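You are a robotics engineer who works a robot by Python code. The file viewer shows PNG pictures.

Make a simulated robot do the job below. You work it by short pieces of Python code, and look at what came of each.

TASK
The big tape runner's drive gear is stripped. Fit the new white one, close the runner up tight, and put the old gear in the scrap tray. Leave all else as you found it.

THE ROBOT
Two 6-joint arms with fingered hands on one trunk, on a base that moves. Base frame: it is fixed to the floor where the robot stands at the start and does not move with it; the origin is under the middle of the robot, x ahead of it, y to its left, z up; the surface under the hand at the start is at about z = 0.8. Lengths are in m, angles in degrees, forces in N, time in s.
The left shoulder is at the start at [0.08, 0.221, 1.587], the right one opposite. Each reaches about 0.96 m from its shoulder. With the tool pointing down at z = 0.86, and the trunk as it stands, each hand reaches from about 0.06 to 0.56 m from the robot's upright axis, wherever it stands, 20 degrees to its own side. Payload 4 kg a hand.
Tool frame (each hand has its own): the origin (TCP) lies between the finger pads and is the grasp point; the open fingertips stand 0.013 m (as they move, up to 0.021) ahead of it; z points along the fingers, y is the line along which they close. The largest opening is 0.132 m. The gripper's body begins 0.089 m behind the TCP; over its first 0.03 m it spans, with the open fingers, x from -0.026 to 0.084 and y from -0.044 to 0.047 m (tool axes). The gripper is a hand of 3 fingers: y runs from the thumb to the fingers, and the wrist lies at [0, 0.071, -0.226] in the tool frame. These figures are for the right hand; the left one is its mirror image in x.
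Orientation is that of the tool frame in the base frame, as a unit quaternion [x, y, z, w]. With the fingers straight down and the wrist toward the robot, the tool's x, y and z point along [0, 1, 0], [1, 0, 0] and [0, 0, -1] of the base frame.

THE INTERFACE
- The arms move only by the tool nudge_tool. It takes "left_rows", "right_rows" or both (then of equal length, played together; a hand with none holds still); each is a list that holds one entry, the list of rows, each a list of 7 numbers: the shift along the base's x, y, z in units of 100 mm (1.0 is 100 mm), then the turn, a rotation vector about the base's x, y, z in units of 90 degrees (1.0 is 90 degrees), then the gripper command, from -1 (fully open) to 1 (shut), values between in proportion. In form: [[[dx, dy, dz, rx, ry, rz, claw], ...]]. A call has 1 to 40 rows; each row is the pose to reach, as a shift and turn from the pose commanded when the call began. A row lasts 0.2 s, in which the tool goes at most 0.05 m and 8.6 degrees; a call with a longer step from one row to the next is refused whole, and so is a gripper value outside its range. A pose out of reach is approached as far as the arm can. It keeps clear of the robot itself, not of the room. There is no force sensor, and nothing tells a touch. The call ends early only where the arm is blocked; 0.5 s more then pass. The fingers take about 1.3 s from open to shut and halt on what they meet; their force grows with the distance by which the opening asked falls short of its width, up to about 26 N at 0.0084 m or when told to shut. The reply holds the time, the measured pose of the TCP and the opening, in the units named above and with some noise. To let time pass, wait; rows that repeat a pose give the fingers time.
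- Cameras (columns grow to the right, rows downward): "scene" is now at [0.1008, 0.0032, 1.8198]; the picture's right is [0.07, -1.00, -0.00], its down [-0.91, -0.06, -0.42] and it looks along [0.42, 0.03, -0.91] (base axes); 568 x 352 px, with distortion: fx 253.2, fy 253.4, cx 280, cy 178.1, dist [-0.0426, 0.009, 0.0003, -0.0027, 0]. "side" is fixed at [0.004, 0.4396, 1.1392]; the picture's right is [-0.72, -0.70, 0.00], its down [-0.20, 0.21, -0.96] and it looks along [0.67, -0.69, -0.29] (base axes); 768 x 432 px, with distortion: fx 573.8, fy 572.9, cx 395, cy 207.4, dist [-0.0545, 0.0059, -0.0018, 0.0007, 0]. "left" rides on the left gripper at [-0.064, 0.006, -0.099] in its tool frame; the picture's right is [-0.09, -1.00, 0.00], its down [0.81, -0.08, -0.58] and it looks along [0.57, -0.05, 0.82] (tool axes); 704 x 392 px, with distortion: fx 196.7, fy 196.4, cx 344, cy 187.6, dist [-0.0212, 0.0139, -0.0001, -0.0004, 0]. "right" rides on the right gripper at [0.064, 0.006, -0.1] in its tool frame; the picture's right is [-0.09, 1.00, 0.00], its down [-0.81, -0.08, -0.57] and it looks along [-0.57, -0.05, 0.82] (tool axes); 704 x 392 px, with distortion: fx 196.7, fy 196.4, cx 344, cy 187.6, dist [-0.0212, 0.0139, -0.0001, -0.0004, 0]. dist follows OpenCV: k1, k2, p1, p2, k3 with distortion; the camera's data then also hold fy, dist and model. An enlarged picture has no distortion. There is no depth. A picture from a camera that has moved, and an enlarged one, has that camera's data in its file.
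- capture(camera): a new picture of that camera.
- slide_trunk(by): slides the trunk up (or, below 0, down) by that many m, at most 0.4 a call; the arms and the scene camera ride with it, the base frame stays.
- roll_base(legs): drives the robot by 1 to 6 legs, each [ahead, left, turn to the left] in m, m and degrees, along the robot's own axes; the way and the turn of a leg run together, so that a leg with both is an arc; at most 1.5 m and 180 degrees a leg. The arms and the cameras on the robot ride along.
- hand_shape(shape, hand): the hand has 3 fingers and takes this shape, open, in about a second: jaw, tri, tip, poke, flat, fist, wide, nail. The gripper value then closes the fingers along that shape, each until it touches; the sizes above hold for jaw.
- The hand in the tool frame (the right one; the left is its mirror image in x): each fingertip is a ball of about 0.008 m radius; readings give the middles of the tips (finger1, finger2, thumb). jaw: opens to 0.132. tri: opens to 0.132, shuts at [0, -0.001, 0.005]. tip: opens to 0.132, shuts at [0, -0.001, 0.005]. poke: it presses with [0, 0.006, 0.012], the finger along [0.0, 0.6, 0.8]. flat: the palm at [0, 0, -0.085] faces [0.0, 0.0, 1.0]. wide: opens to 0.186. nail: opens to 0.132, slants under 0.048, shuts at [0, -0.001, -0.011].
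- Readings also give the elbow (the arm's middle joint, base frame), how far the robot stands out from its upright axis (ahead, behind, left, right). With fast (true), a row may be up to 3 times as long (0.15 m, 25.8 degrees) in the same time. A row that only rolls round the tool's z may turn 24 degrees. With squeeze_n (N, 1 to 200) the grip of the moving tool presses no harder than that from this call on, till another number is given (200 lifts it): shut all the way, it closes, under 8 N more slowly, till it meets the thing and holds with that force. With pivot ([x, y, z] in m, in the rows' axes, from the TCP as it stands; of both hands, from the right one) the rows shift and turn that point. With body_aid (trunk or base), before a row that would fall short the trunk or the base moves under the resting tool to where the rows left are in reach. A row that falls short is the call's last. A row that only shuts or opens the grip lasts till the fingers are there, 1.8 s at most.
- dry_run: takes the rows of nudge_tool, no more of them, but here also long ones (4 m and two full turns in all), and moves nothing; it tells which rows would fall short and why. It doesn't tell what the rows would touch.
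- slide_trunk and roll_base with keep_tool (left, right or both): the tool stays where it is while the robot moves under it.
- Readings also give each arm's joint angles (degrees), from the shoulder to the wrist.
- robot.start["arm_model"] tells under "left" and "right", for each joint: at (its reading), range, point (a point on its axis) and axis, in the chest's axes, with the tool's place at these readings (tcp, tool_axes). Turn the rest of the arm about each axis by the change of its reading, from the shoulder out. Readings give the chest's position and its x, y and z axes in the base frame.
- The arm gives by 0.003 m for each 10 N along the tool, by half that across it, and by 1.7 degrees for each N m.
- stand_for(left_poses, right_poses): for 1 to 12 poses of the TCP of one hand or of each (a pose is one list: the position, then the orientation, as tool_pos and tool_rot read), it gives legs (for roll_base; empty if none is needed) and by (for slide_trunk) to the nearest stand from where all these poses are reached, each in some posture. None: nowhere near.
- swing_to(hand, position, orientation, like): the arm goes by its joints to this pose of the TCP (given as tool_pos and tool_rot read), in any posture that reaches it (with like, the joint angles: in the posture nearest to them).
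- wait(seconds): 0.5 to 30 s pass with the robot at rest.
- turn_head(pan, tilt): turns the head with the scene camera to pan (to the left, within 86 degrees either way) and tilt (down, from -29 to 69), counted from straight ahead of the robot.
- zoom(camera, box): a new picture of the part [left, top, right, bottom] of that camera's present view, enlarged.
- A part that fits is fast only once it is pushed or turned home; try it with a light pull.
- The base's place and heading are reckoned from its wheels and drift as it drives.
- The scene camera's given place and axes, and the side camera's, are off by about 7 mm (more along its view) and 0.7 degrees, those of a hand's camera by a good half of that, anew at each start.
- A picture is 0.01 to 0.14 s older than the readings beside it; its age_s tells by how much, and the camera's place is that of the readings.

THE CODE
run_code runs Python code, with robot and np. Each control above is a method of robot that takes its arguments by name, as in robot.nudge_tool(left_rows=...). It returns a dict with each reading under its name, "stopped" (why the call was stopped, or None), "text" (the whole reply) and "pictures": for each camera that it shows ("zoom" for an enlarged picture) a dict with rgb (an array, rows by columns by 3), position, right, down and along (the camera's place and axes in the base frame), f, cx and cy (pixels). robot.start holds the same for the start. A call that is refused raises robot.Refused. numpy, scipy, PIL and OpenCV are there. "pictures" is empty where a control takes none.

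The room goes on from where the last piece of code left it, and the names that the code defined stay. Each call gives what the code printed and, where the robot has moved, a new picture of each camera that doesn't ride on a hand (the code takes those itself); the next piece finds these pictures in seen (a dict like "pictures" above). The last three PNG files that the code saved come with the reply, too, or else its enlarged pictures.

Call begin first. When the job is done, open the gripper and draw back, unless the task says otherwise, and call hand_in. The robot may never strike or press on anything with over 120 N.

Request:
begin()

```text
The code runs in /workdir/runs/start0.
clock: 0.0
left_tool_pos: [0.6668, 0.1492, 1.0651]
left_tool_rot: [0.707, 0.707, -0.001, -0.001]
left_grip_width: 0.1319
left_shape: jaw
left_fingertips: [[-0.0123, 0.0738, 0.0052], [0.0117, 0.0742, 0.0057], [0.0002, -0.0751, 0.0039]]
left_joint angles: [-6.3, 56.8, 0.0, 19.1, 4.4, -115.6, 6.7]
left_elbow: [0.4143, 0.1834, 1.4145]
right_tool_pos: [0.5668, -0.3664, 0.9616]
right_tool_rot: [0.707, 0.707, 0.0, 0.0]
right_grip_width: 0.132
right_shape: jaw
right_fingertips: [[0.0124, 0.0735, 0.0055], [-0.0117, 0.0746, 0.0049], [-0.0001, -0.0757, 0.0033]]
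right_joint angles: [14.6, 35.1, 0.0, 42.2, -10.3, -115.9, -15.9]
right_elbow: [0.3208, -0.2845, 1.3044]
trunk travel left (down, up): [-0.839, 0.001]
robot x, y, heading: [-0.0021, 0.0026, -0.2]
stands out: [0.796, 0.29, 0.299, 0.414]
chest position: [0.0056, -0.0021, 1.5865]
chest axes: [[1.0, 0.0, -0.0038], [0.0, 1.0, 0.0006], [0.0038, -0.0006, 1.0]]
head pan, tilt: [3.8, 65.0]
at 0 s; pictures: scene, side
```

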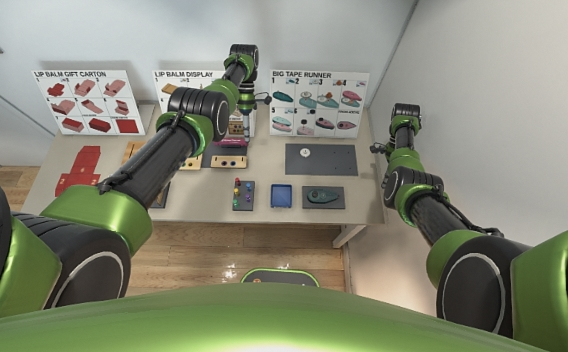

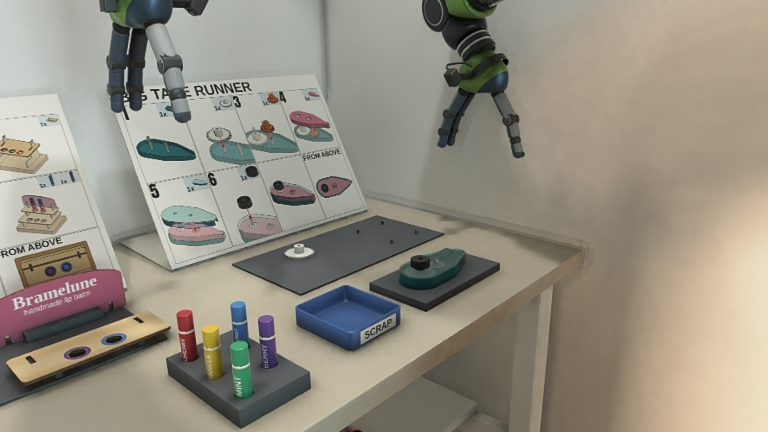

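```python
from PIL import Image
import cv2, json
def save(p,name):
    Image.fromarray(np.asarray(p['rgb']).astype(np.uint8)).save(name)
r=robot.zoom(camera='scene',box=[262,62,378,142]); save(r['pictures']['zoom'],'a.png')
print({k:v for k,v in r['pictures']['zoom'].items() if k!='rgb'}, r['pictures']['zoom']['rgb'].shape)
r=robot.zoom(camera='side',box=[110,70,380,275]); save(r['pictures']['zoom'],'b.png')
r=robot.zoom(camera='side',box=[360,215,510,315]); save(r['pictures']['zoom'],'c.png')
print(robot.start.keys())
print(robot.start['arm_model'])
```

```text
{'position': array([0.1008, 0.0032, 1.8198]), 'right': array([ 6.560e-02, -9.978e-01, -8.000e-04]), 'down': array([-0.906 , -0.0592, -0.4192]), 'along': array([ 0.4182,  0.0283, -0.9079]), 'f': 1083.8, 'cx': 108.4, 'cy': 505.3, 'age_s': 0.04} (351, 568, 3)
dict_keys(['stopped', 'text', 'clock', 'left_tool_pos', 'left_tool_rot', 'left_grip_width', 'left_shape', 'left_fingertips', 'left_joint angles', 'left_elbow', 'right_tool_pos', 'right_tool_rot', 'right_grip_width', 'right_shape', 'right_fingertips', 'right_joint angles', 'right_elbow', 'trunk travel left (down, up)', 'robot x, y, heading', 'stands out', 'chest position', 'chest axes', 'head pan, tilt', 'pictures', 'arm_model'])
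{'left': {'at': [-6.25, 56.8, 0.0, 19.14, 4.44, -115.63, 6.73], 'range': [[-107.0, 107.0], [-66.0, 124.0], [0.0, 0.0], [2.0, 147.0], [-164.0, 164.0], [-115.0, 115.0], [-172.0, 172.0]], 'point': [[0.0737, 0.2218, 0.1039], [0.074, 0.2218, 0.0003], [0.1678, 0.2115, -0.061], [0.4073, 0.1852, -0.172], [0.5039, 0.1746, -0.235], [0.7283, 0.15, -0.2907], [0.6836, 0.15, -0.3445]], 'axis': [[-0.0038, 0.0006, 1.0], [-0.1089, -0.994, 0.0002], [0.0, 0.0, 0.0], [-0.1089, -0.994, 0.0002], [-0.9652, 0.1058, 0.2392], [-0.0902, -0.9931, 0.0754], [0.6389, 0.0003, 0.7693]], 'slides': [False, False, False, False, False, False, False], 'tcp': [0.6588, 0.1499, -0.5167], 'tool_axes': [[0.0001, 1.0, -0.0005], [1.0, -0.0001, 0.0051], [0.0051, -0.0005, -1.0]]}, 'right': {'at': [14.61, 35.11, 0.0, 42.19, -10.34, -115.87, -15.86], 'range': [[-107.0, 107.0], [-66.0, 124.0], [0.0, 0.0], [2.0, 147.0], [-164.0, 164.0], [-115.0, 115.0], [-172.0, 172.0]], 'point': [[0.0737, -0.2198, 0.1042], [0.074, -0.2199, 0.0006], [0.137, -0.2362, -0.0912], [0.3139, -0.2823, -0.2834], [0.4093, -0.3071, -0.3441], [0.6291, -0.3644, -0.3944], [0.5844, -0.3644, -0.4483]], 'axis': [[0.0038, -0.0006, -1.0], [-0.2522, -0.9677, -0.0004], [0.0, 0.0, 0.0], [-0.2522, -0.9677, -0.0004], [0.9448, -0.2462, -0.216], [-0.2106, -0.9618, 0.1749], [-0.6379, -0.0004, -0.7701]], 'slides': [False, False, False, False, False, False, False], 'tcp': [0.5598, -0.3645, -0.6204], 'tool_axes': [[0.0001, 1.0, -0.0006], [1.0, -0.0001, 0.0063], [0.0063, -0.0006, -1.0]]}}
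at 0 s; pictures: a.png, b.png, c.png
```

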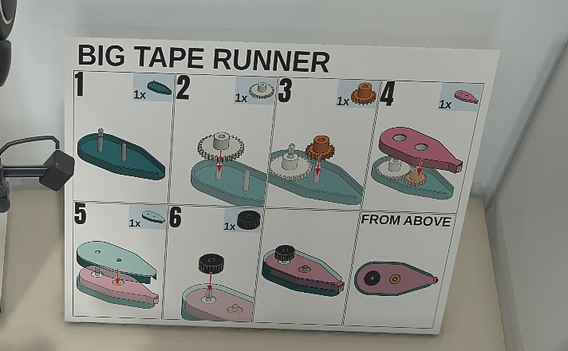

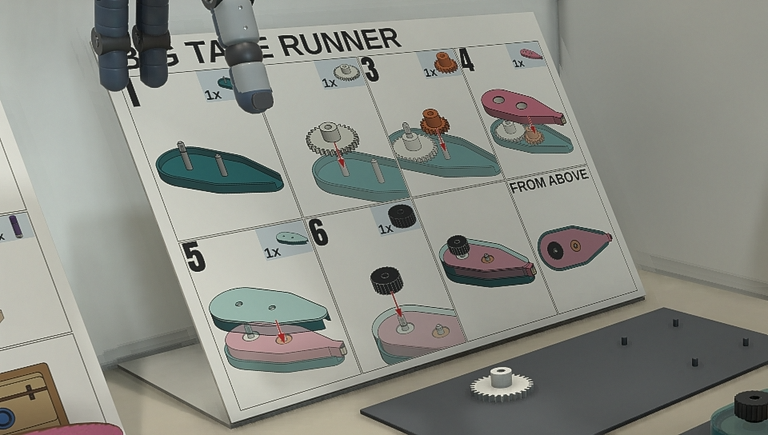

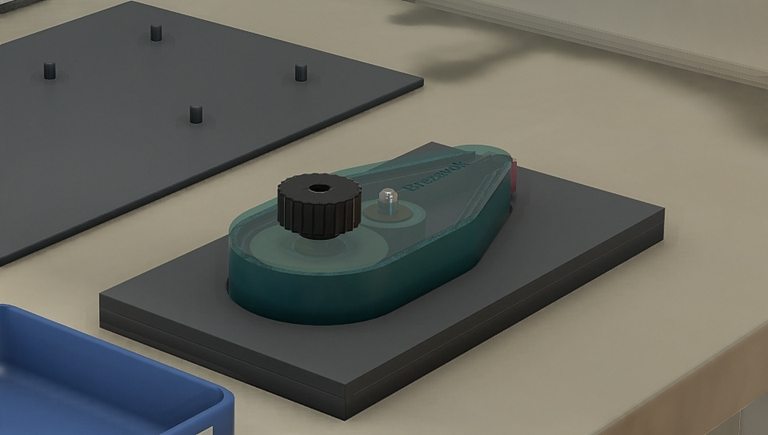

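```python
def zm(cam,box,name):
    r=robot.zoom(camera=cam,box=box); p=r['pictures']['zoom']; save(p,name); return p
a=zm('side',[190,90,320,170],'a.png')
b=zm('side',[150,165,290,250],'b.png')
c=zm('side',[260,140,370,220],'c.png')
```

```text
at 0 s; pictures: a.png, b.png, c.png
```

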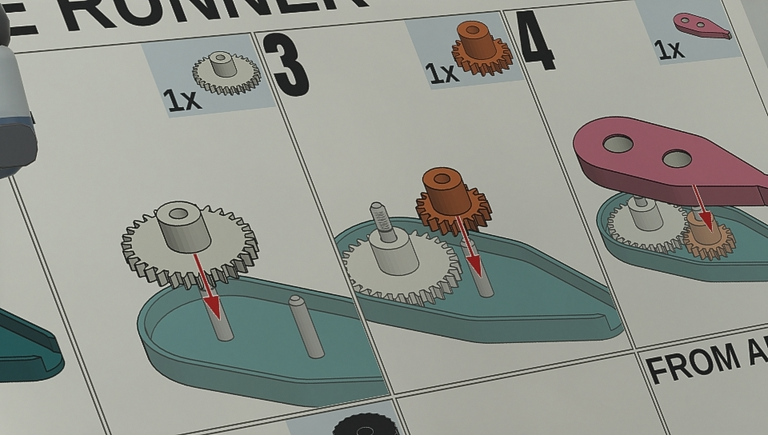

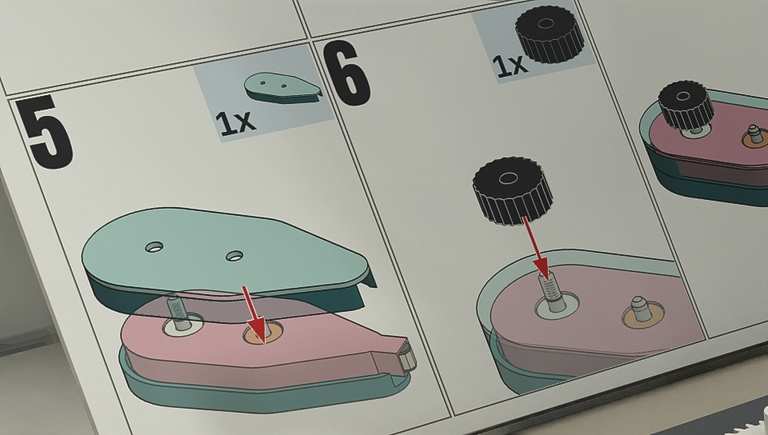

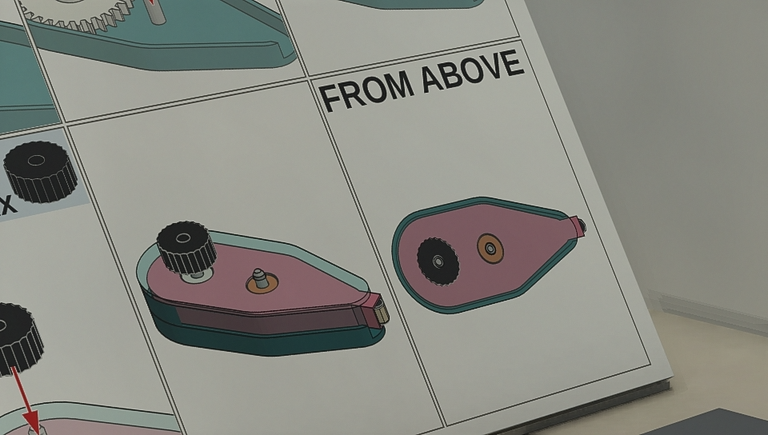

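```python
a=zm('scene',[262,135,372,215],'a.png')
print({k:v for k,v in a.items() if k!='rgb'})
r=robot.capture(camera='right'); p=r['pictures']['right']; save(p,'b.png'); print({k:v for k,v in p.items() if k!='rgb'})
r=robot.capture(camera='left'); p=r['pictures']['left']; save(p,'c.png'); print({k:v for k,v in p.items() if k!='rgb'})
print(r['text'])
```

```text
{'position': array([0.1008, 0.0032, 1.8198]), 'right': array([ 6.560e-02, -9.978e-01, -8.000e-04]), 'down': array([-0.906 , -0.0592, -0.4192]), 'along': array([ 0.4182,  0.0283, -0.9079]), 'f': 1102.5, 'cx': 120.8, 'cy': 189.0, 'age_s': 0.04}
{'position': array([ 0.572 , -0.3008,  1.0588]), 'right': array([ 0.9957, -0.0925, -0.0019]), 'down': array([-0.0746, -0.8147,  0.5751]), 'along': array([-0.0548, -0.5725, -0.8181]), 'f': 196.7, 'cx': 344.0, 'cy': 187.6, 'fy': 196.4, 'dist': array([-0.0212,  0.0139, -0.0001, -0.0004,  0.    ]), 'model': 'radial', 'age_s': 0.028}
{'position': array([0.673 , 0.0853, 1.1638]), 'right': array([-0.9956, -0.0937,  0.003 ]), 'down': array([-0.0748,  0.8135,  0.5768]), 'along': array([-0.0565,  0.574 , -0.8169]), 'f': 196.7, 'cx': 344.0, 'cy': 187.6, 'fy': 196.4, 'dist': array([-0.0212,  0.0139, -0.0001, -0.0004,  0.    ]), 'model': 'radial', 'age_s': 0.046}
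taken
at 0 s; pictures: a.png, b.png, c.png
```

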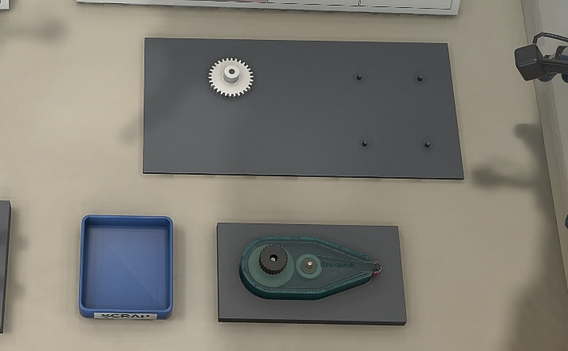

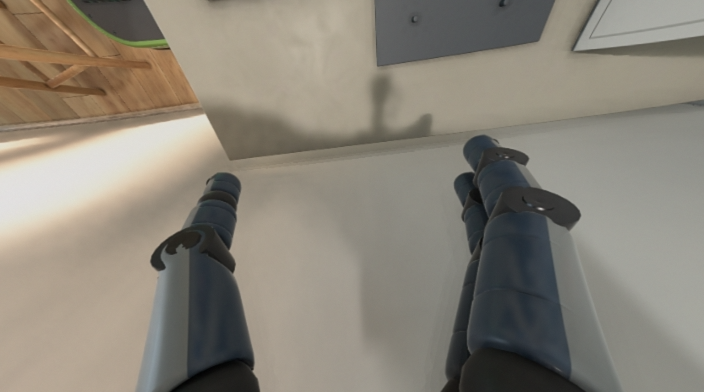

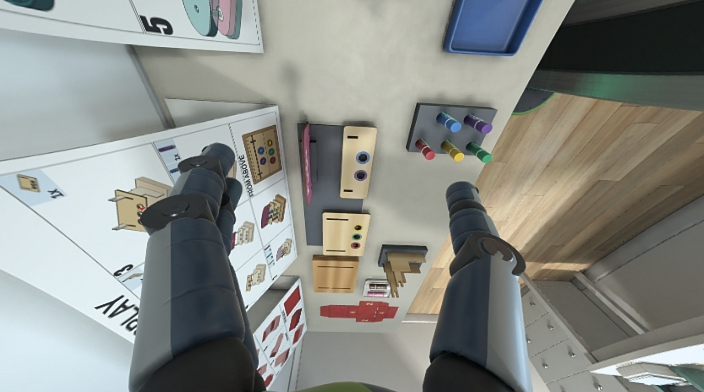

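```python
from scipy.spatial.transform import Rotation as Rot
def ray(p,u,v):
    f=p['f']; fy=p.get('fy',f)
    if p.get('dist') is not None:
        K=np.array([[f,0,p['cx']],[0,fy,p['cy']],[0,0,1.]])
        x,y=cv2.undistortPoints(np.array([[[u,v]]],float),K,np.array(p['dist'],float))[0,0]
    else:
        x=(u-p['cx'])/f; y=(v-p['cy'])/fy
    d=np.array(p['right'])*x+np.array(p['down'])*y+np.array(p['along'])
    return np.array(p['position'],float), d/np.linalg.norm(d)
def hit(p,u,v,z):
    o,d=ray(p,u,v); return o+d*(z-o[2])/d[2]
def proj(p,X):
    X=np.atleast_2d(np.array(X,float))-np.array(p['position'])
    c=np.stack([X@np.array(p['right']),X@np.array(p['down']),X@np.array(p['along'])],1)
    x=c[:,0]/c[:,2]; y=c[:,1]/c[:,2]
    if p.get('dist') is not None:
        k1,k2,p1,p2,k3=p['dist']; r2=x*x+y*y; s=1+k1*r2+k2*r2*r2+k3*r2**3
        x,y=x*s+2*p1*x*y+p2*(r2+2*x*x), y*s+p1*(r2+2*y*y)+2*p2*x*y
    return np.stack([p['f']*x+p['cx'],p.get('fy',p['f'])*y+p['cy']],1)
def tri(obs):
    A=np.zeros((3,3)); b=np.zeros(3); rs=[]
    for p,u,v in obs:
        o,d=ray(p,u,v); M=np.eye(3)-np.outer(d,d); A+=M; b+=M@o; rs.append((o,M))
    X=np.linalg.solve(A,b)
    return X,[round(float(np.linalg.norm(M@(X-o))*1000),2) for o,M in rs]
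np.set_printoptions(precision=4,suppress=True)
sc=a
sd=zm('side',[360,215,510,315],'b.png')
sd2=zm('side',[225,205,450,330],'c.png')
print('knob top',tri([(sc,274,258),(sd,319,187)]))
print('post2 top',tri([(sc,310,264),(sd,388,191)]))
print('holder corners',tri([(sc,218,224),(sd,100,294)]),tri([(sc,218,319),(sd,346,385)]),tri([(sc,406,321),(sd,665,208)]),tri([(sc,398,227),(sd,433,142)]))
print('pegs',tri([(sc,365,143),(sd,196,107)]),tri([(sc,428,144),(sd,301,66)]),tri([(sc,359,76),(sd,50,64)]),tri([(sc,420,77),(sd,156,27)]))
print('mat corner',tri([(sc,464,178),(sd,423,80)]))
```

```text
knob top (array([ 0.492 , -0.1156,  0.8379]), [1.94, 1.94])
post2 top (array([ 0.4931, -0.1517,  0.8256]), [2.1, 2.1])
holder corners (array([ 0.5391, -0.0634,  0.8026]), [2.24, 2.24]) (array([ 0.4382, -0.0669,  0.8046]), [1.18, 1.18]) (array([ 0.4482, -0.2473,  0.8043]), [1.24, 1.24]) (array([ 0.5476, -0.2433,  0.8029]), [2.32, 2.32])
pegs (array([ 0.6419, -0.213 ,  0.8004]), [2.78, 2.78]) (array([ 0.6453, -0.2783,  0.8001]), [2.92, 2.92]) (array([ 0.7225, -0.209 ,  0.7996]), [2.62, 2.62]) (array([ 0.726 , -0.2741,  0.7992]), [2.81, 2.81])
mat corner (array([ 0.6116, -0.3156,  0.793 ]), [2.47, 2.47])
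at 0 s; pictures: b.png, c.png
```

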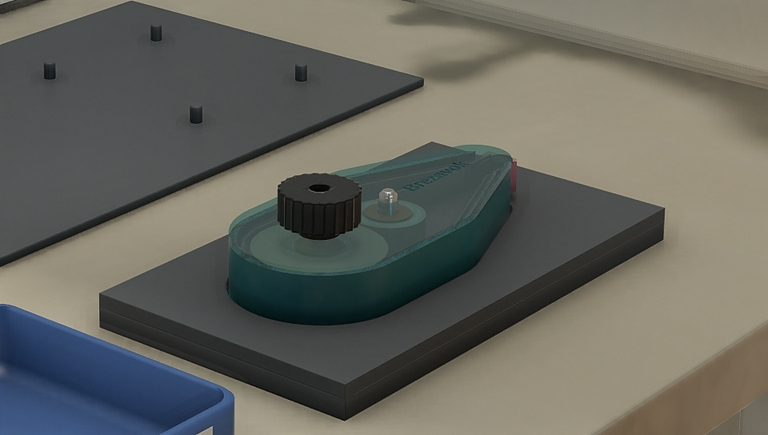

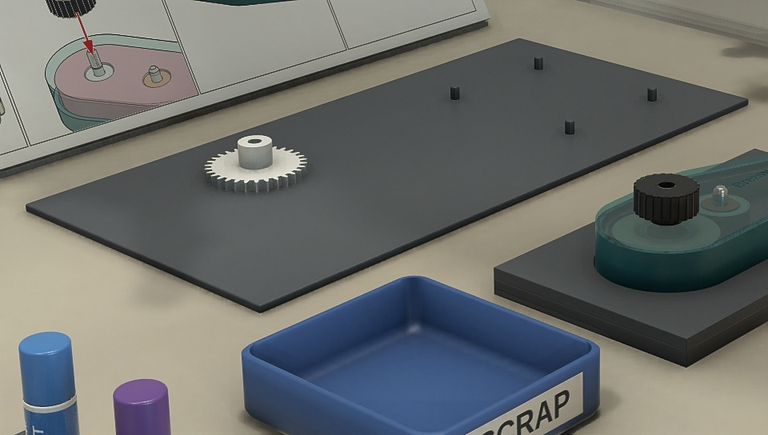

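```python
pr=robot.capture(camera='right')['pictures']['right']
print('table right edge',hit(pr,230,160,0.795),hit(pr,450,137,0.795),hit(pr,690,103,0.795), 'front edge', hit(pr,147,2,0.795))
s0=robot.start['pictures']['scene']
print('front edge',hit(s0,150,221,0.795),hit(s0,385,224,0.795),'base front',hit(s0,280,268,0.25),hit(s0,280,268,0.15))
print('sheet bottom',hit(s0,270,136,0.795),hit(s0,358,138,0.795))
print('sheet top',tri([(s0,272,70),(robot.start['pictures']['side'],112,85)]),tri([(s0,369,73),(robot.start['pictures']['side'],314,75)]))
print('gear',tri([(sc,232,71),(sd2,255,141)]))
print('tray',tri([(sc,83,217),(sd2,243,348)]),tri([(sc,171,218),(sd2,415,277)]),tri([(sc,171,312),(sd2,600,345)]))
AM=robot.start['arm_model']
def fk(side,q,full=False):
    m=AM[side]; R=np.eye(3); t=np.zeros(3); pts=[]
    for i in range(7):
        a=np.array(m['axis'][i]); p=np.array(m['point'][i])
        pts.append(R@p+t)
        if np.linalg.norm(a)<.5: continue
        Ri=Rot.from_rotvec(a/np.linalg.norm(a)*np.radians(q[i]-m['at'][i])).as_matrix()
        t=t+R@(p-Ri@p); R=R@Ri
    P=R@np.array(m['tcp'])+t; Q=R@np.array(m['tool_axes']).T
    return (P,Q,pts) if full else (P,Q)
from scipy.optimize import least_squares
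def ik(side,P,Q,q0):
    idx=[0,1,3,4,5,6]; rg=np.array(AM[side]['range'])[idx]
    def f(x):
        q=np.zeros(7); q[idx]=x; p,r=fk(side,q)
        return np.r_[(p-P)*10,Rot.from_matrix(r@Q.T).as_rotvec()]
    x0=np.clip(np.array(q0)[idx],rg[:,0]+.01,rg[:,1]-.01)
    s=least_squares(f,x0,bounds=(rg[:,0],rg[:,1]),x_scale=50); q=np.zeros(7); q[idx]=s.x
    return q,np.linalg.norm(s.fun)
R0=np.array([[0,1,0],[1,0,0],[0,0,-1.]]).T
def Rz(a): return Rot.from_euler('z',a,degrees=True).as_matrix()
for dz in (0,-0.2,-0.3):
  for tgt in ([0.492,-0.116,0.83],[0.72,-0.08,0.81]):
    print('trunk',dz,tgt)
    for sg in (1,-1):
      q=np.array(AM['right']['at'])
      for yaw in range(0,sg*271,sg*30):
        q,e=ik('right',np.array(tgt)-np.array([0.0056,-0.0021,1.5865+dz]),Rz(yaw)@R0,q)
        print('  ',yaw,np.round(q).astype(int),round(e,3))
```

```text
table right edge [ 0.3887 -0.4193  0.795 ] [ 0.7095 -0.4129  0.795 ] [ 0.9804 -0.3995  0.795 ] front edge [ 0.3827 -0.2459  0.795 ]
front edge [0.3411 0.5625 0.795 ] [ 0.392  -0.4144  0.795 ] base front [0.2421 0.0134 0.25  ] [0.2511 0.014  0.15  ]
sheet bottom [0.7932 0.098  0.795 ] [ 0.8109 -0.3282  0.795 ]
sheet top (array([0.9473, 0.0971, 1.0598]), [5.81, 5.81]) (array([ 0.9656, -0.3135,  1.0529]), [2.33, 2.33])
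gear (array([ 0.7134, -0.0726,  0.8095]), [2.23, 2.23])
tray (array([0.53  , 0.0704, 0.8185]), [1.08, 1.08]) (array([ 0.536 , -0.0165,  0.8155]), [1.14, 1.14]) (array([ 0.4383, -0.0205,  0.8187]), [2.13, 2.13])
trunk 0 [0.492, -0.116, 0.83]
   0 [-12  37   0  12   8 -87   9] 0.022
   30 [-17  37   0  12  -8 -87 -10] 0.021
   60 [-21  41   0   2 -25 -78 -27] 0.015
   90 [-24  40   0   2 -39 -72 -44] 0.107
   120 [-26  39   0   2 -50 -63 -62] 0.229
   150 [-26  39   0   2 -56 -51 -84] 0.366
   180 [ -20   40    0    2  -36  -33 -131] 0.479
   210 [ -20   39    0    2  -16  -26 -172] 0.541
   240 [ -27   37    0    2  -34  -23 -172] 0.73
   270 [ -31   33    0    2  -57  -17 -172] 0.956
   0 [-12  37   0  12   8 -87   9] 0.022
   -30 [ -9  41   0   2  24 -78  26] 0.013
   -60 [ -5  40   0   2  39 -72  43] 0.103
   -90 [ -3  39   0   2  50 -64  61] 0.224
   -120 [ -3  39   0   2  56 -51  83] 0.361
   -150 [ -8  39   0   2  38 -33 128] 0.476
   -180 [-10  39   0   2  16 -26 172] 0.536
   -210 [ -3  37   0   2  34 -24 172] 0.721
   -240 [  2  33   0   2  57 -17 172] 0.947
   -270 [-24  40   0   2 141  72 136] 0.107
trunk 0 [0.72, -0.08, 0.81]
   0 [-12  39   0  12   8 -52   7] 1.011
   30 [-13  39   0  12 -11 -51  -9] 1.008
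   60 [-15  39   0  12 -31 -47 -24] 0.964
   90 [-15  38   0  12 -50 -40 -37] 0.89
   120 [-15  38   0  12 -68 -30 -48] 0.803
   150 [-14  37   0  12 -89 -19 -54] 0.725
   180 [ -13   37    0   12 -132   -8  -37] 0.68
   210 [ -12   37    0   12  -59   10 -136] 0.684
   240 [ -11   37    0   12  -94   21 -126] 0.736
   270 [ -10   38    0   12 -115   32 -133] 0.817
   0 [-12  39   0  12   8 -52   7] 1.011
   -30 [-11  39   0  12  28 -48  22] 0.974
   -60 [-10  38   0  12  47 -41  35] 0.904
   -90 [-10  38   0  12  65 -32  47] 0.817
   -120 [-11  37   0  12  85 -21  54] 0.736
   -150 [-12  37   0  12 121 -10  44] 0.685
   -180 [-13  37   0  12  47   8 143] 0.68
   -210 [-14  37   0  12  91  19 126] 0.725
   -240 [-15  38   0  12 112  30 132] 0.803
   -270 [-15  38   0  12 130  40 143] 0.89
trunk -0.2 [0.492, -0.116, 0.83]
   0 [ -14   55    0    2    9 -115   19] 0.575
   30 [ -15   55    0    2  -10 -115  -21] 0.573
   60 [ -20   55    0    2  -26 -115  -43] 0.55
   90 [ -24   55    0    2  -38 -110  -62] 0.641
   120 [ -26   54    0    2  -44 -100  -86] 0.775
   150 [ -25   54    0    2  -40  -87 -114] 0.916
   180 [ -19   56    0    2  -18  -75 -154] 1.02
   210 [ -20   55    0    2  -12  -73 -172] 1.086
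   240 [ -27   54    0    2  -23  -72 -172] 1.288
   270 [ -34   50    0    2  -38  -70 -172] 1.57
   0 [ -14   55    0    2    9 -115   19] 0.575
   -30 [  -9   55    0    2   25 -115   42] 0.549
   -60 [  -5   55    0    2   38 -111   62] 0.636
   -90 [  -3   54    0    2   44 -100   85] 0.769
   -120 [ -4  54   0   2  41 -88 112] 0.911
   -150 [ -9  56   0   2  20 -75 152] 1.018
   -180 [ -9  55   0   2  12 -73 172] 1.081
   -210 [ -3  54   0   2  23 -72 172] 1.278
   -240 [  5  51   0   2  37 -70 172] 1.558
   -270 [ 14  44   0   2  58 -67 172] 1.855
trunk -0.2 [0.72, -0.08, 0.81]
   0 [-11  56   0  12   7 -90  10] 0.347
   30 [-14  56   0  12 -10 -90 -14] 0.342
   60 [-16  56   0  12 -26 -85 -37] 0.279
   90 [-18  55   0  12 -38 -76 -59] 0.17
   120 [-19  55   0  12 -44 -64 -82] 0.034
   150 [ -17   60    0    2  -43  -46 -106] 0.085
   180 [ -14   60    0    2  -18  -33 -153] 0.169
   210 [ -16   59    0    2  -16  -30 -172] 0.347
   240 [ -21   57    0    2  -34  -27 -172] 0.722
   270 [ -24   53    0    2  -57  -19 -172] 1.075
   0 [-11  56   0  12   7 -90  10] 0.347
   -30 [ -9  56   0  12  24 -86  33] 0.293
   -60 [ -7  55   0  12  37 -77  56] 0.19
   -90 [ -7  55   0  12  44 -66  78] 0.057
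   -120 [ -7  60   0   2  45 -48 101] 0.065
   -150 [-10  60   0   2  25 -34 143] 0.16
   -180 [-10  60   0   2  14 -31 172] 0.289
   -210 [ -5  58   0   2  31 -28 172] 0.659
   -240 [ -1  53   0   2  53 -21 172] 1.021
   -270 [-18  55   0  12 142  76 121] 0.169
trunk -0.3 [0.492, -0.116, 0.83]
   0 [ -18   61    0    2   13 -115   56] 1.16
   30 [ -11   61    0    2  -14 -115  -57] 1.152
   60 [ -16   62    0    2  -27 -115  -73] 0.975
   90 [ -21   61    0    2  -38 -115  -84] 0.901
   120 [ -24   61    0    2  -44 -113  -97] 0.984
   150 [ -23   61    0    2  -38 -101 -124] 1.122
   180 [ -18   62    0    2  -16  -91 -159] 1.219
   210 [ -19   62    0    2  -10  -89 -172] 1.288
   240 [ -23   61    0    2  -17  -88 -172] 1.494
   270 [ -29   60    0    2  -27  -87 -172] 1.792
   0 [ -18   61    0    2   13 -115   56] 1.16
   -30 [ -13   62    0    2   27 -115   72] 0.981
   -60 [  -8   61    0    2   37 -115   84] 0.901
   -90 [  -4   61    0    2   45 -114   96] 0.979
   -120 [  -5   61    0    2   38 -101  122] 1.117
   -150 [-10  62   0   2  17 -91 158] 1.216
   -180 [-10  62   0   2  10 -89 172] 1.282
   -210 [ -6  62   0   2  17 -88 172] 1.484
   -240 [  0  60   0   2  27 -87 172] 1.779
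   -270 [  8  55   0   2  43 -85 172] 2.115
trunk -0.3 [0.72, -0.08, 0.81]
   0 [ -11   65    0   12    8 -107   11] 0.182
   30 [ -14   64    0   12  -11 -106  -16] 0.177
   60 [ -17   64    0   12  -27 -100  -42] 0.111
   90 [-18  66   0   6 -37 -88 -65] 0.0
   120 [-19  68   0   2 -42 -74 -88] 0.132
   150 [ -18   68    0    2  -36  -61 -118] 0.266
   180 [ -14   69    0    2  -13  -51 -159] 0.348
   210 [ -16   68    0    2  -14  -49 -172] 0.503
   240 [ -21   67    0    2  -27  -47 -172] 0.884
   270 [ -26   63    0    2  -44  -44 -172] 1.29
   0 [ -11   65    0   12    8 -107   11] 0.182
   -30 [  -9   64    0   12   25 -102   38] 0.126
   -60 [ -7  64   0  12  36 -93  63] 0.018
   -90 [ -6  68   0   2  42 -76  84] 0.108
   -120 [ -7  68   0   2  38 -63 112] 0.246
   -150 [-10  69   0   2  18 -52 151] 0.34
   -180 [ -9  69   0   2  12 -49 172] 0.452
   -210 [ -5  67   0   2  25 -48 172] 0.816
   -240 [  0  64   0   2  41 -44 172] 1.224
   -270 [  4  57   0   2  67 -38 172] 1.601
at 0 s; pictures: none, as the robot has not moved
```

```python
def ik(side,P,Q,q0):
    idx=[0,1,3,4,5,6]; rg=np.array(AM[side]['range'],float)[idx]; rg[2,0]=14; rg[4]=[-115.9,115.9]
    def f(x):
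        q=np.zeros(7); q[idx]=x; p,r=fk(side,q)
        return np.r_[(p-P)*10,Rot.from_matrix(r@Q.T).as_rotvec()]
    x0=np.clip(np.array(q0,float)[idx],rg[:,0]+.01,rg[:,1]-.01)
    s=least_squares(f,x0,bounds=(rg[:,0],rg[:,1]),x_scale=50,max_nfev=40); q=np.zeros(7); q[idx]=s.x
    return q,np.linalg.norm(s.fun)
import time; t0=time.time()
for dx,dz in ((0,-0.1),(0,-0.2),(0.08,-0.1),(0.08,-0.17),(0.08,-0.25)):
  for tgt in ([0.492,-0.116,0.83],[0.492,-0.116,0.90],[0.715,-0.075,0.81],[0.68,-0.24,0.81]):
    out=[]
    for sg in (1,-1):
      q=np.array([-10,35,0,50,0,-100,0.]); o=[]
      for yaw in range(0,sg*181,sg*30):
        q,e=ik('right',np.array(tgt)-np.array([0.0056+dx,-0.0021,1.5865+dz]),Rz(yaw)@R0,q)
        o.append((yaw,e<0.002,int(q[3]),int(q[5])))
      out+= o[::-1] if sg==1 else o[1:]
    print(dx,dz,tgt,' '.join(f"{y}:{a},{b}" if ok else f"{y}:--" for y,ok,a,b in out))
print(time.time()-t0)
```

```text
0 -0.1 [0.492, -0.116, 0.83] 180:90,-49 150:86,-64 120:80,-83 90:72,-100 60:65,-112 30:-- 0:-- -30:65,-113 -60:72,-100 -90:80,-83 -120:86,-64 -150:90,-49 -180:--
0 -0.1 [0.492, -0.116, 0.9] 180:102,-60 150:99,-74 120:93,-92 90:86,-109 60:-- 30:-- 0:-- -30:-- -60:85,-110 -90:92,-92 -120:98,-74 -150:102,-61 -180:--
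0 -0.1 [0.715, -0.075, 0.81] 180:-- 150:-- 120:-- 90:-- 60:-- 30:-- 0:-- -30:-- -60:-- -90:-- -120:-- -150:-- -180:--
0 -0.1 [0.68, -0.24, 0.81] 180:-- 150:37,-38 120:-- 90:-- 60:-- 30:-- 0:-- -30:-- -60:-- -90:-- -120:-- -150:36,-40 -180:--
0 -0.2 [0.492, -0.116, 0.83] 180:107,-65 150:103,-78 120:97,-96 90:90,-113 60:-- 30:-- 0:-- -30:-- -60:90,-114 -90:97,-96 -120:103,-78 -150:107,-65 -180:--
0 -0.2 [0.492, -0.116, 0.9] 180:116,-77 150:112,-88 120:106,-104 90:-- 60:-- 30:-- 0:-- -30:-- -60:-- -90:106,-105 -120:112,-88 -150:116,-77 -180:--
0 -0.2 [0.715, -0.075, 0.81] 180:50,-47 150:41,-57 120:-- 90:-- 60:-- 30:-- 0:-- -30:-- -60:-- -90:-- -120:39,-58 -150:49,-47 -180:--
0 -0.2 [0.68, -0.24, 0.81] 180:-- 150:65,-58 120:56,-72 90:41,-86 60:-- 30:-- 0:-- -30:-- -60:-- -90:38,-87 -120:55,-74 -150:64,-59 -180:--
0.08 -0.1 [0.492, -0.116, 0.83] 180:100,-50 150:97,-67 120:92,-87 90:87,-105 60:-- 30:-- 0:-- -30:-- -60:88,-102 -90:93,-83 -120:98,-63 -150:101,-48 -180:--
0.08 -0.1 [0.492, -0.116, 0.9] 180:113,-61 150:110,-77 120:105,-96 90:99,-114 60:-- 30:-- 0:-- -30:-- -60:100,-111 -90:106,-92 -120:110,-73 -150:113,-59 -180:--
0.08 -0.1 [0.715, -0.075, 0.81] 180:51,-37 150:43,-51 120:19,-63 90:-- 60:-- 30:-- 0:-- -30:-- -60:-- -90:18,-63 -120:43,-51 -150:51,-38 -180:--
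0.08 -0.1 [0.68, -0.24, 0.81] 180:-- 150:65,-47 120:58,-64 90:45,-80 60:23,-88 30:-- 0:-- -30:-- -60:16,-87 -90:43,-82 -120:56,-66 -150:64,-49 -180:--
0.08 -0.17 [0.492, -0.116, 0.83] 180:113,-61 150:110,-77 120:105,-96 90:99,-114 60:-- 30:-- 0:-- -30:-- -60:100,-111 -90:106,-92 -120:110,-73 -150:113,-59 -180:--
0.08 -0.17 [0.492, -0.116, 0.9] 180:123,-72 150:120,-86 120:115,-105 90:-- 60:-- 30:-- 0:-- -30:-- -60:-- -90:116,-101 -120:121,-83 -150:124,-71 -180:--
0.08 -0.17 [0.715, -0.075, 0.81] 180:69,-51 150:63,-63 120:52,-79 90:33,-91 60:-- 30:-- 0:-- -30:-- -60:33,-91 -90:51,-79 -120:63,-63 -150:69,-51 -180:--
0.08 -0.17 [0.68, -0.24, 0.81] 180:-- 150:80,-59 120:74,-74 90:64,-91 60:53,-105 30:42,-114 0:-- -30:41,-114 -60:51,-107 -90:62,-94 -120:72,-77 -150:79,-61 -180:--
0.08 -0.25 [0.492, -0.116, 0.83] 180:125,-74 150:121,-88 120:116,-106 90:-- 60:-- 30:-- 0:-- -30:-- -60:-- -90:117,-103 -120:122,-85 -150:125,-73 -180:--
0.08 -0.25 [0.492, -0.116, 0.9] 180:133,-87 150:130,-99 120:124,-115 90:-- 60:-- 30:-- 0:-- -30:-- -60:-- -90:125,-112 -120:131,-96 -150:134,-86 -180:--
0.08 -0.25 [0.715, -0.075, 0.81] 180:82,-64 150:77,-75 120:68,-90 90:56,-105 60:-- 30:-- 0:-- -30:-- -60:56,-105 -90:68,-90 -120:77,-75 -150:82,-64 -180:--
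0.08 -0.25 [0.68, -0.24, 0.81] 180:-- 150:92,-71 120:87,-85 90:78,-102 60:-- 30:-- 0:-- -30:-- -60:-- -90:77,-104 -120:86,-87 -150:92,-73 -180:--
7.755572557449341
at 0 s; pictures: none, as the robot has not moved
```

```python
ST={'r':robot.start}
CL={'left':-1.0,'right':-1.0}
def upd(r):
    ST['r']=r
    if r.get('stopped'): print('STOPPED:',r['stopped'])
    return r
def pose(side):
    r=ST['r']; return np.array(r[side+'_tool_pos'],float), Rot.from_quat(r[side+'_tool_rot']).as_matrix()
def yawof(R):
    M=R@R0.T; return np.degrees(np.arctan2(M[1,0]-M[0,1],M[0,0]+M[1,1]))
def RY(y): return Rz(y)@R0
def w2c(w): return float(np.clip(1-2*w/0.132,-1,1))
def mkrows(side,d=(0,0,0),rv=(0,0,0),claw=None,step=0.02,rstep=6,hold=0,n=None):
    d=np.array(d,float); rv=np.array(rv,float)
    if n is None: n=int(max(1,np.ceil(np.linalg.norm(d)/step-1e-9),np.ceil(np.linalg.norm(rv)/rstep-1e-9)))
    c=CL[side] if claw is None else claw
    rows=[list(d*10*k/n)+list(rv/90*k/n)+[c] for k in range(1,n+1)]
    return [[float(x) for x in r] for r in rows+[rows[-1]]*hold]
def rel(side,d=(0,0,0),rv=(0,0,0),claw=None,step=0.02,rstep=6,hold=0,n=None,**kw):
    rows=mkrows(side,d,rv,claw,step,rstep,hold,n)
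    r=robot.nudge_tool(**{side+'_rows':[rows]},**kw)
    if claw is not None: CL[side]=claw
    return upd(r)
def goto(side,P=None,R=None,**kw):
    p,r=pose(side)
    d=np.zeros(3) if P is None else np.array(P,float)-p
    rv=np.zeros(3) if R is None else np.degrees(Rot.from_matrix(R@r.T).as_rotvec())
    return rel(side,d,rv,**kw)
def show(side=None):
    r=ST['r']
    for s in ([side] if side else ['left','right']):
        p,R=pose(s); print(s,p,'yaw %.1f'%yawof(R),'z',R[:,2],'w',r[s+'_grip_width'],'q',r[s+'_joint angles'])
for dx,dz in ((0.08,-0.15),(0.08,-0.2),(0.1,-0.2)):
  for tgt in ([0.492,-0.116,0.81],[0.492,-0.116,0.93],[0.715,-0.075,0.80],[0.68,-0.16,0.80],[0.68,-0.24,0.80],[0.485,0.025,0.82]):
      q=np.array([10,35,0,50,0,-100,0.]); o=[]
      for yaw in range(-60,-241,-20):
        q,e=ik('left',np.array(tgt)-np.array([0.0056+dx,-0.0021,1.5865+dz]),RY(yaw),q)
        o.append((yaw,e<0.002,int(q[3]),int(q[5]),int(q[6])))
      print(dx,dz,tgt,' '.join(f"{y}:{a},{b},{c}" if ok else f"{y}:--" for y,ok,a,b,c in o))
print(robot.dry_run(left_rows=[mkrows('left',(-0.03,-0.03,-0.03),(0,0,-150))])['text'])
print(robot.dry_run(right_rows=[mkrows('right',(0,0.12,0.0),(0,0,0))])['text'])
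```

```text
0.08 -0.15 [0.492, -0.116, 0.81] -60:-- -80:-- -100:61,-110,-52 -120:67,-102,-69 -140:73,-91,-85 -160:79,-79,-102 -180:83,-67,-121 -200:86,-57,-143 -220:88,-51,-171 -240:--
0.08 -0.15 [0.492, -0.116, 0.93] -60:-- -80:-- -100:-- -120:-- -140:92,-106,-98 -160:97,-94,-114 -180:102,-84,-131 -200:105,-75,-151 -220:-- -240:--
0.08 -0.15 [0.715, -0.075, 0.8] -60:-- -80:-- -100:-- -120:-- -140:-- -160:28,-51,-105 -180:39,-42,-132 -200:43,-37,-165 -220:-- -240:--
0.08 -0.15 [0.68, -0.16, 0.8] -60:-- -80:-- -100:-- -120:-- -140:-- -160:-- -180:22,-41,-115 -200:33,-35,-149 -220:-- -240:--
0.08 -0.15 [0.68, -0.24, 0.8] -60:-- -80:-- -100:-- -120:-- -140:-- -160:-- -180:-- -200:-- -220:-- -240:--
0.08 -0.15 [0.485, 0.025, 0.82] -60:-- -80:-- -100:88,-111,-67 -120:92,-100,-83 -140:96,-87,-98 -160:100,-74,-115 -180:103,-62,-136 -200:104,-54,-163 -220:-- -240:--
0.08 -0.2 [0.492, -0.116, 0.81] -60:-- -80:-- -100:-- -120:77,-108,-75 -140:82,-97,-91 -160:88,-86,-107 -180:92,-74,-125 -200:95,-65,-147 -220:-- -240:--
0.08 -0.2 [0.492, -0.116, 0.93] -60:-- -80:-- -100:-- -120:-- -140:98,-112,-104 -160:103,-101,-119 -180:107,-91,-136 -200:110,-83,-154 -220:-- -240:--
0.08 -0.2 [0.715, -0.075, 0.8] -60:-- -80:-- -100:-- -120:-- -140:36,-70,-94 -160:47,-61,-115 -180:54,-53,-139 -200:57,-47,-167 -220:-- -240:--
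0.08 -0.2 [0.68, -0.16, 0.8] -60:-- -80:-- -100:-- -120:-- -140:-- -160:34,-62,-104 -180:45,-53,-127 -200:50,-47,-154 -220:-- -240:--
0.08 -0.2 [0.68, -0.24, 0.8] -60:-- -80:-- -100:-- -120:-- -140:-- -160:-- -180:-- -200:-- -220:-- -240:--
0.08 -0.2 [0.485, 0.025, 0.82] -60:-- -80:-- -100:-- -120:100,-106,-88 -140:104,-94,-104 -160:108,-81,-120 -180:111,-70,-140 -200:112,-63,-165 -220:-- -240:--
0.1 -0.2 [0.492, -0.116, 0.81] -60:-- -80:-- -100:-- -120:80,-110,-74 -140:85,-99,-90 -160:90,-87,-106 -180:94,-75,-124 -200:97,-66,-145 -220:99,-60,-170 -240:--
0.1 -0.2 [0.492, -0.116, 0.93] -60:-- -80:-- -100:-- -120:-- -140:101,-113,-103 -160:105,-102,-118 -180:110,-92,-134 -200:113,-84,-152 -220:-- -240:--
0.1 -0.2 [0.715, -0.075, 0.8] -60:-- -80:-- -100:-- -120:30,-82,-76 -140:45,-74,-96 -160:54,-64,-116 -180:60,-55,-139 -200:63,-50,-166 -220:-- -240:--
0.1 -0.2 [0.68, -0.16, 0.8] -60:-- -80:-- -100:-- -120:-- -140:27,-73,-84 -160:43,-66,-105 -180:52,-56,-127 -200:56,-49,-154 -220:-- -240:--
0.1 -0.2 [0.68, -0.24, 0.8] -60:-- -80:-- -100:-- -120:-- -140:-- -160:-- -180:-- -200:29,-40,-140 -220:-- -240:--
0.1 -0.2 [0.485, 0.025, 0.82] -60:-- -80:-- -100:-- -120:103,-107,-87 -140:107,-95,-102 -160:110,-82,-118 -180:113,-71,-138 -200:115,-63,-162 -220:-- -240:--
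left hand would fall short: row 6, 7 (row 6: joint 5 at its end (1 is at the shoulder); short by 0.003 m and 6.0 degrees; another posture of the arm reaches the last pose; with body_aid the robot looks for a place from which the rows are in reach)
left fingertips at the last pose, as now bent (base frame): [[0.563, 0.093, 1.032], [0.575, 0.072, 1.032], [0.698, 0.157, 1.033]]
right hand would fall short: row 1, 2, 3, 4, 5, 6 (row 1: joint 5 at its end (1 is at the shoulder); short by 0.011 m and 0.0 degrees; no clear posture reaches the last pose from here; it does with the base 0.318 m ahead and 0.318 to the left; it does with the tool turned by [0.0, -15.0, 0.0] degrees about the base axes; with body_aid the robot looks for a place from which the rows are in reach)
right fingertips at the last pose, as now bent (base frame): [[0.639, -0.233, 0.958], [0.639, -0.257, 0.958], [0.49, -0.245, 0.959]]
at 0 s; pictures: scene, side
```

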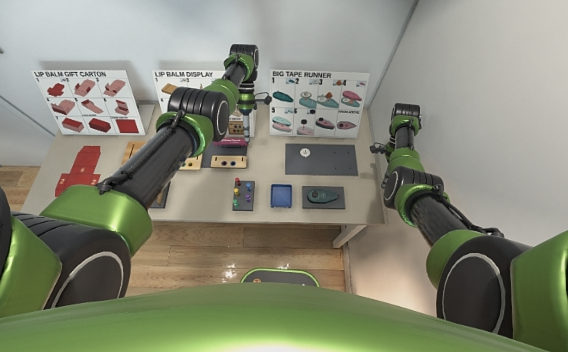

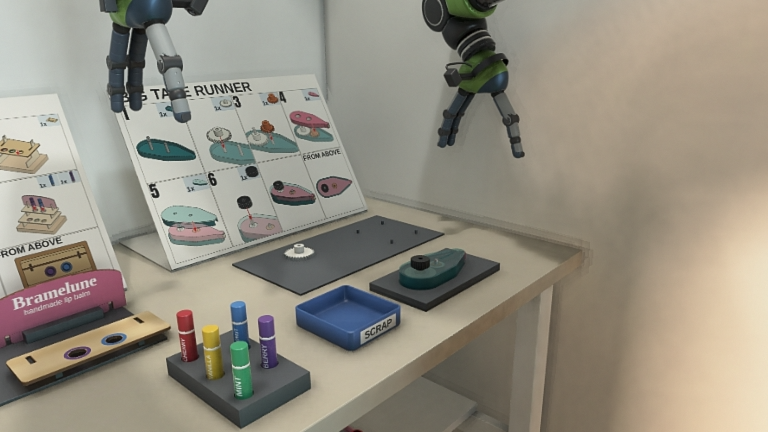

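```python
def safe(side,P,R,**kw):
    p,r=pose(side); d=np.array(P,float)-p; rv=np.degrees(Rot.from_matrix(R@r.T).as_rotvec())
    t=robot.dry_run(**{side+'_rows':[mkrows(side,d,rv,step=kw.get('step',0.02),rstep=kw.get('rstep',6))]})['text']
    if 'fall short' in t and 'would fall short' in t:
        print('NOT MOVED:',t); return False
    goto(side,P,R,**kw); return True
ok=safe('left',[0.69,0.14,1.03],RY(0)); show('left')
if ok: ok=safe('left',[0.66,0.11,1.02],RY(-90)); show('left')
if ok: ok=safe('left',[0.50,0.08,1.12],RY(-175)); show('left')
ok=safe('right',[0.585,-0.36,0.93],RY(0)); show('right')
if ok: ok=safe('right',[0.60,-0.24,0.93],RY(0)); show('right')
if ok: ok=safe('right',[0.58,-0.22,0.96],RY(80)); show('right')
if ok: ok=safe('right',[0.42,-0.25,1.10],RY(140)); show('right')
```

```text
NOT MOVED: left hand would fall short: row 1, 2, 3 (row 1: the arm is stretched; short by 0.013 m and 0.0 degrees; the last pose is in reach with the trunk moved by -0.1 m; with body_aid the robot looks for a place from which the rows are in reach)
left fingertips at the last pose, as now bent (base frame): [[0.76, 0.128, 1.027], [0.76, 0.152, 1.027], [0.611, 0.14, 1.028]]
left [0.6668 0.1492 1.0651] yaw 0.0 z [-0.0028  0.     -1.    ] w 0.1319 q [-6.3, 56.8, 0.0, 19.1, 4.4, -115.6, 6.7]
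NOT MOVED: right hand would fall short: row 2 (row 2: the arm is stretched; short by 0.011 m and 0.0 degrees; no clear posture reaches the last pose from here; it does with the base 0.141 m ahead and 0.141 to the left; it does with the tool turned by [0.0, -30.0, 0.0] degrees about the base axes; with body_aid the robot looks for a place from which the rows are in reach)
right fingertips at the last pose, as now bent (base frame): [[0.658, -0.347, 0.926], [0.658, -0.371, 0.926], [0.509, -0.358, 0.927]]
right [ 0.5668 -0.3664  0.9616] yaw 0.0 z [ 0.  0. -1.] w 0.132 q [14.6, 35.1, 0.0, 42.2, -10.3, -115.9, -15.9]
at 0 s; pictures: scene, side
```

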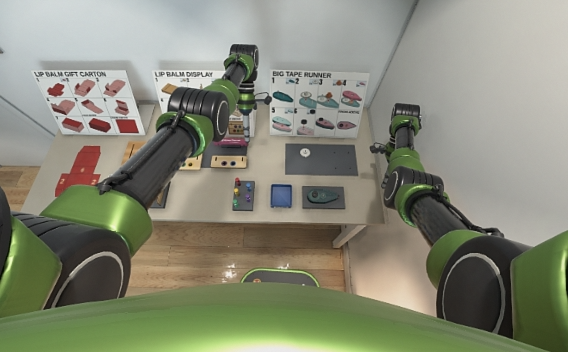

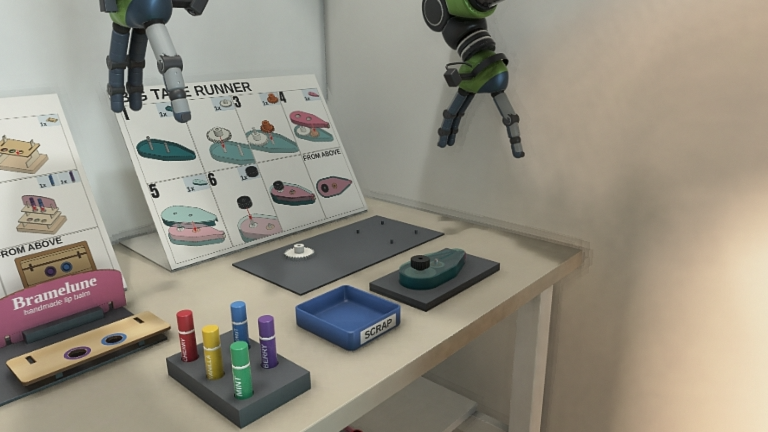

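```python
def Ry(a): return Rot.from_euler('y',a,degrees=True).as_matrix()
def Rx(a): return Rot.from_euler('x',a,degrees=True).as_matrix()
ok=safe('left',[0.667,0.149,1.065],Ry(-20)@RY(0)); show('left')
if ok: ok=safe('left',[0.65,0.11,1.05],Ry(-20)@RY(-100)); show('left')
if ok: ok=safe('left',[0.48,0.08,1.12],RY(-175)); show('left')
ok=safe('right',[0.567,-0.35,0.962],Ry(-20)@RY(0)); show('right')
if ok: ok=safe('right',[0.58,-0.22,0.97],Ry(-20)@RY(0)); show('right')
if ok: ok=safe('right',[0.58,-0.22,1.0],Ry(-20)@RY(90)); show('right')
if ok: ok=safe('right',[0.40,-0.25,1.10],RY(140)); show('right')
```

```text
NOT MOVED: left hand would fall short: row 1, 2, 3, 4 (row 1: joint 5 at its end (1 is at the shoulder); short by 0.001 m and 5.0 degrees; no clear posture reaches the last pose from here; it does with the base 0.0 m ahead and 0.1 to the left; it does with the tool turned by [10.0, -11.0, 4.0] degrees about the base axes; with body_aid the robot looks for a place from which the rows are in reach)
left fingertips at the last pose, as now bent (base frame): [[0.734, 0.137, 1.088], [0.734, 0.161, 1.088], [0.594, 0.149, 1.037]]
left [0.6668 0.1492 1.0651] yaw 0.0 z [-0.0028  0.     -1.    ] w 0.1319 q [-6.3, 56.8, 0.0, 19.1, 4.4, -115.6, 6.7]
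right [ 0.5669 -0.3489  0.9624] yaw 0.0 z [ 0.3427 -0.0028 -0.9394] w 0.132 q [15.0, 17.1, 0.0, 72.9, -5.5, -109.0, -15.8]
right [ 0.5807 -0.2177  0.9709] yaw -0.2 z [ 0.3386  0.0007 -0.9409] w 0.132 q [-0.3, 16.4, 0.0, 75.3, 0.3, -111.6, 0.5]
right [ 0.5777 -0.2202  0.999 ] yaw 90.2 z [ 0.3352  0.0066 -0.9421] w 0.132 q [-9.4, 6.2, 0.0, 89.3, -42.4, -85.1, -73.8]
right [ 0.3999 -0.2511  1.1002] yaw 139.8 z [ 0.0081  0.0016 -1.    ] w 0.132 q [-3.2, -15.5, 0.0, 130.8, -26.3, -84.0, -141.2]
at 10 s; pictures: scene, side
```

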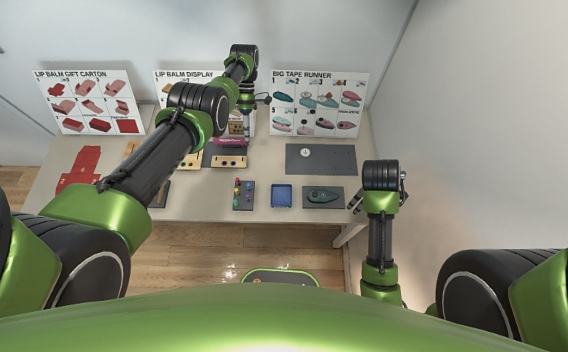

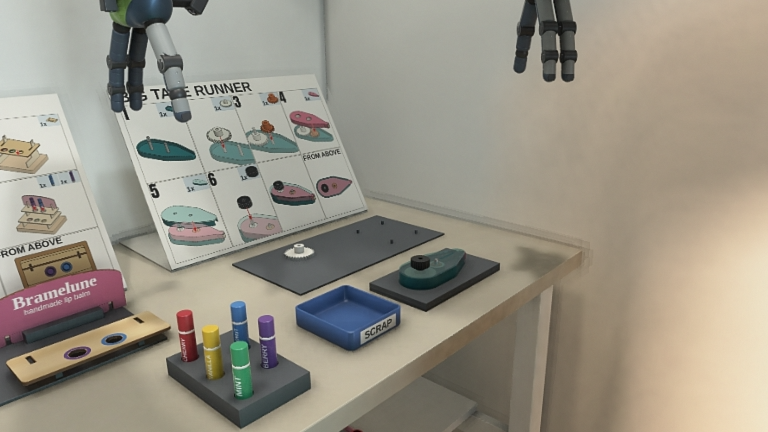

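```python
def quat(R): return [float(x) for x in Rot.from_matrix(R).as_quat()]
def chest():
    r=ST['r']; return np.array(r['chest position']), np.array(r['chest axes']).T
def ikw(side,P,R,q0=None):
    c,A=chest(); q0=ST['r'][side+'_joint angles'] if q0 is None else q0
    return ik(side,A.T@(np.array(P)-c),A.T@R,q0)
P=[0.58,0.12,1.10]
q,e=ikw('left',P,RY(-150),[0,20,0,90,30,-80,-120]); print(q,e)
# check joint-space path
q0=np.array(ST['r']['left_joint angles']); c,A=chest()
for s in np.linspace(0,1,9):
    p,R=fk('left',q0+(q-q0)*s); print(np.round(A@p+c,3),np.round((A@R)[:,2],2))
```

```text
[ -17.3432   14.4567    0.       97.3185  -28.4271  -83.1655 -136.5695] 1.8821851567815095e-12
[0.661 0.15  1.068] [-0. -0. -1.]
[0.683 0.121 1.056] [ 0.12 -0.15 -0.98]
[0.691 0.095 1.052] [ 0.18 -0.29 -0.94]
[0.687 0.075 1.052] [ 0.17 -0.39 -0.91]
[0.672 0.063 1.055] [ 0.11 -0.44 -0.89]
[0.65  0.061 1.06 ] [ 0.04 -0.42 -0.91]
[0.626 0.071 1.067] [-0.01 -0.34 -0.94]
[0.602 0.091 1.08 ] [-0.03 -0.19 -0.98]
[0.58 0.12 1.1 ] [ 0. -0. -1.]
at 10 s; pictures: none, as the robot has not moved
```

```python
r=upd(robot.swing_to(hand='left',position=P,orientation=quat(RY(-150)),like=[float(x) for x in q])); show('left')
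ok=safe('left',[0.42,0.02,1.14],RY(-177)); show('left')
ok=safe('right',[0.31,-0.27,1.10],RY(140)); show('right')
print(ST['r']['stands out'], ST['r']['right_elbow'])
```

```text
left [0.5804 0.1202 1.0996] yaw -150.0 z [-0.0017  0.001  -1.    ] w 0.1319 q [-17.2, 13.9, 0.0, 98.5, -28.3, -83.5, -136.9]
left [0.4182 0.0199 1.1406] yaw -176.8 z [-0.0013 -0.0043 -1.    ] w 0.1319 q [-37.3, -1.4, 0.0, 124.6, -24.5, -90.6, -147.0]
right [ 0.3091 -0.2687  1.0996] yaw 139.9 z [ 0.0054  0.0025 -1.    ] w 0.132 q [0.6, -31.4, 0.0, 140.9, -24.7, -77.6, -141.9]
[0.506, 0.29, 0.321, 0.339] [-0.0834, -0.2196, 1.2489]
at 18 s; pictures: scene, side
```

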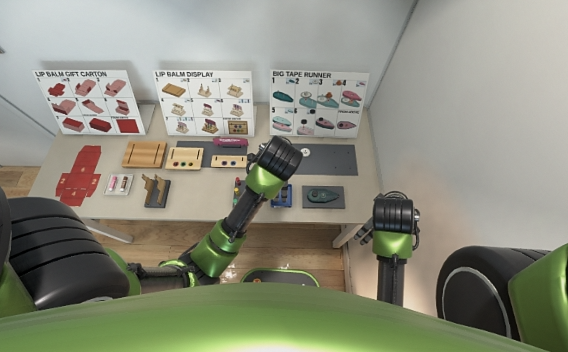

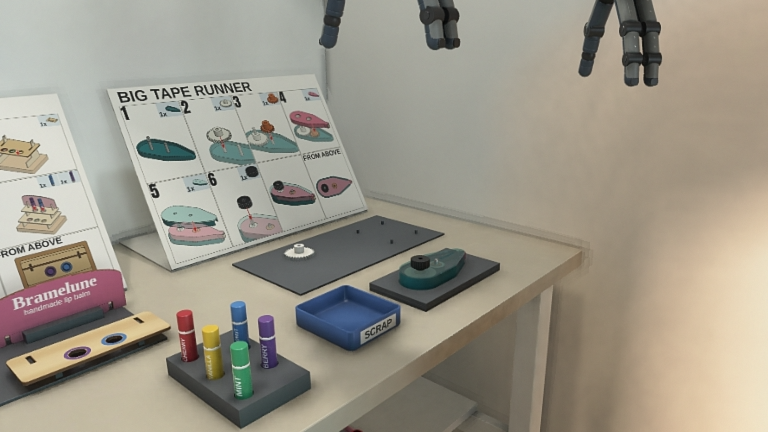

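```python
r=upd(robot.roll_base(legs=[[0.1,0,0]])); print(r['robot x, y, heading'])
r=upd(robot.slide_trunk(by=-0.2)); show(); print(r['chest position'],r['robot x, y, heading'])
def cap(cam,name=None):
    p=robot.capture(camera=cam)['pictures'][cam]
    if name: save(p,name)
    return p
pl=cap('left','a.png'); pr=cap('right','b.png')
```

```text
[0.0999, 0.0028, 0.1]
left [0.5182 0.02   0.9411] yaw -176.8 z [ 0.0002 -0.0057 -1.    ] w 0.1319 q [-37.3, -1.3, 0.0, 124.9, -24.5, -90.9, -147.0]
right [ 0.4096 -0.2674  0.8987] yaw 139.9 z [ 0.0054  0.0025 -1.    ] w 0.132 q [0.6, -31.4, 0.0, 141.1, -24.7, -77.7, -141.9]
[0.1032, -0.0002, 1.386] [0.0999, 0.0028, 0.1]
at 23 s; pictures: scene, side, a.png, b.png
```

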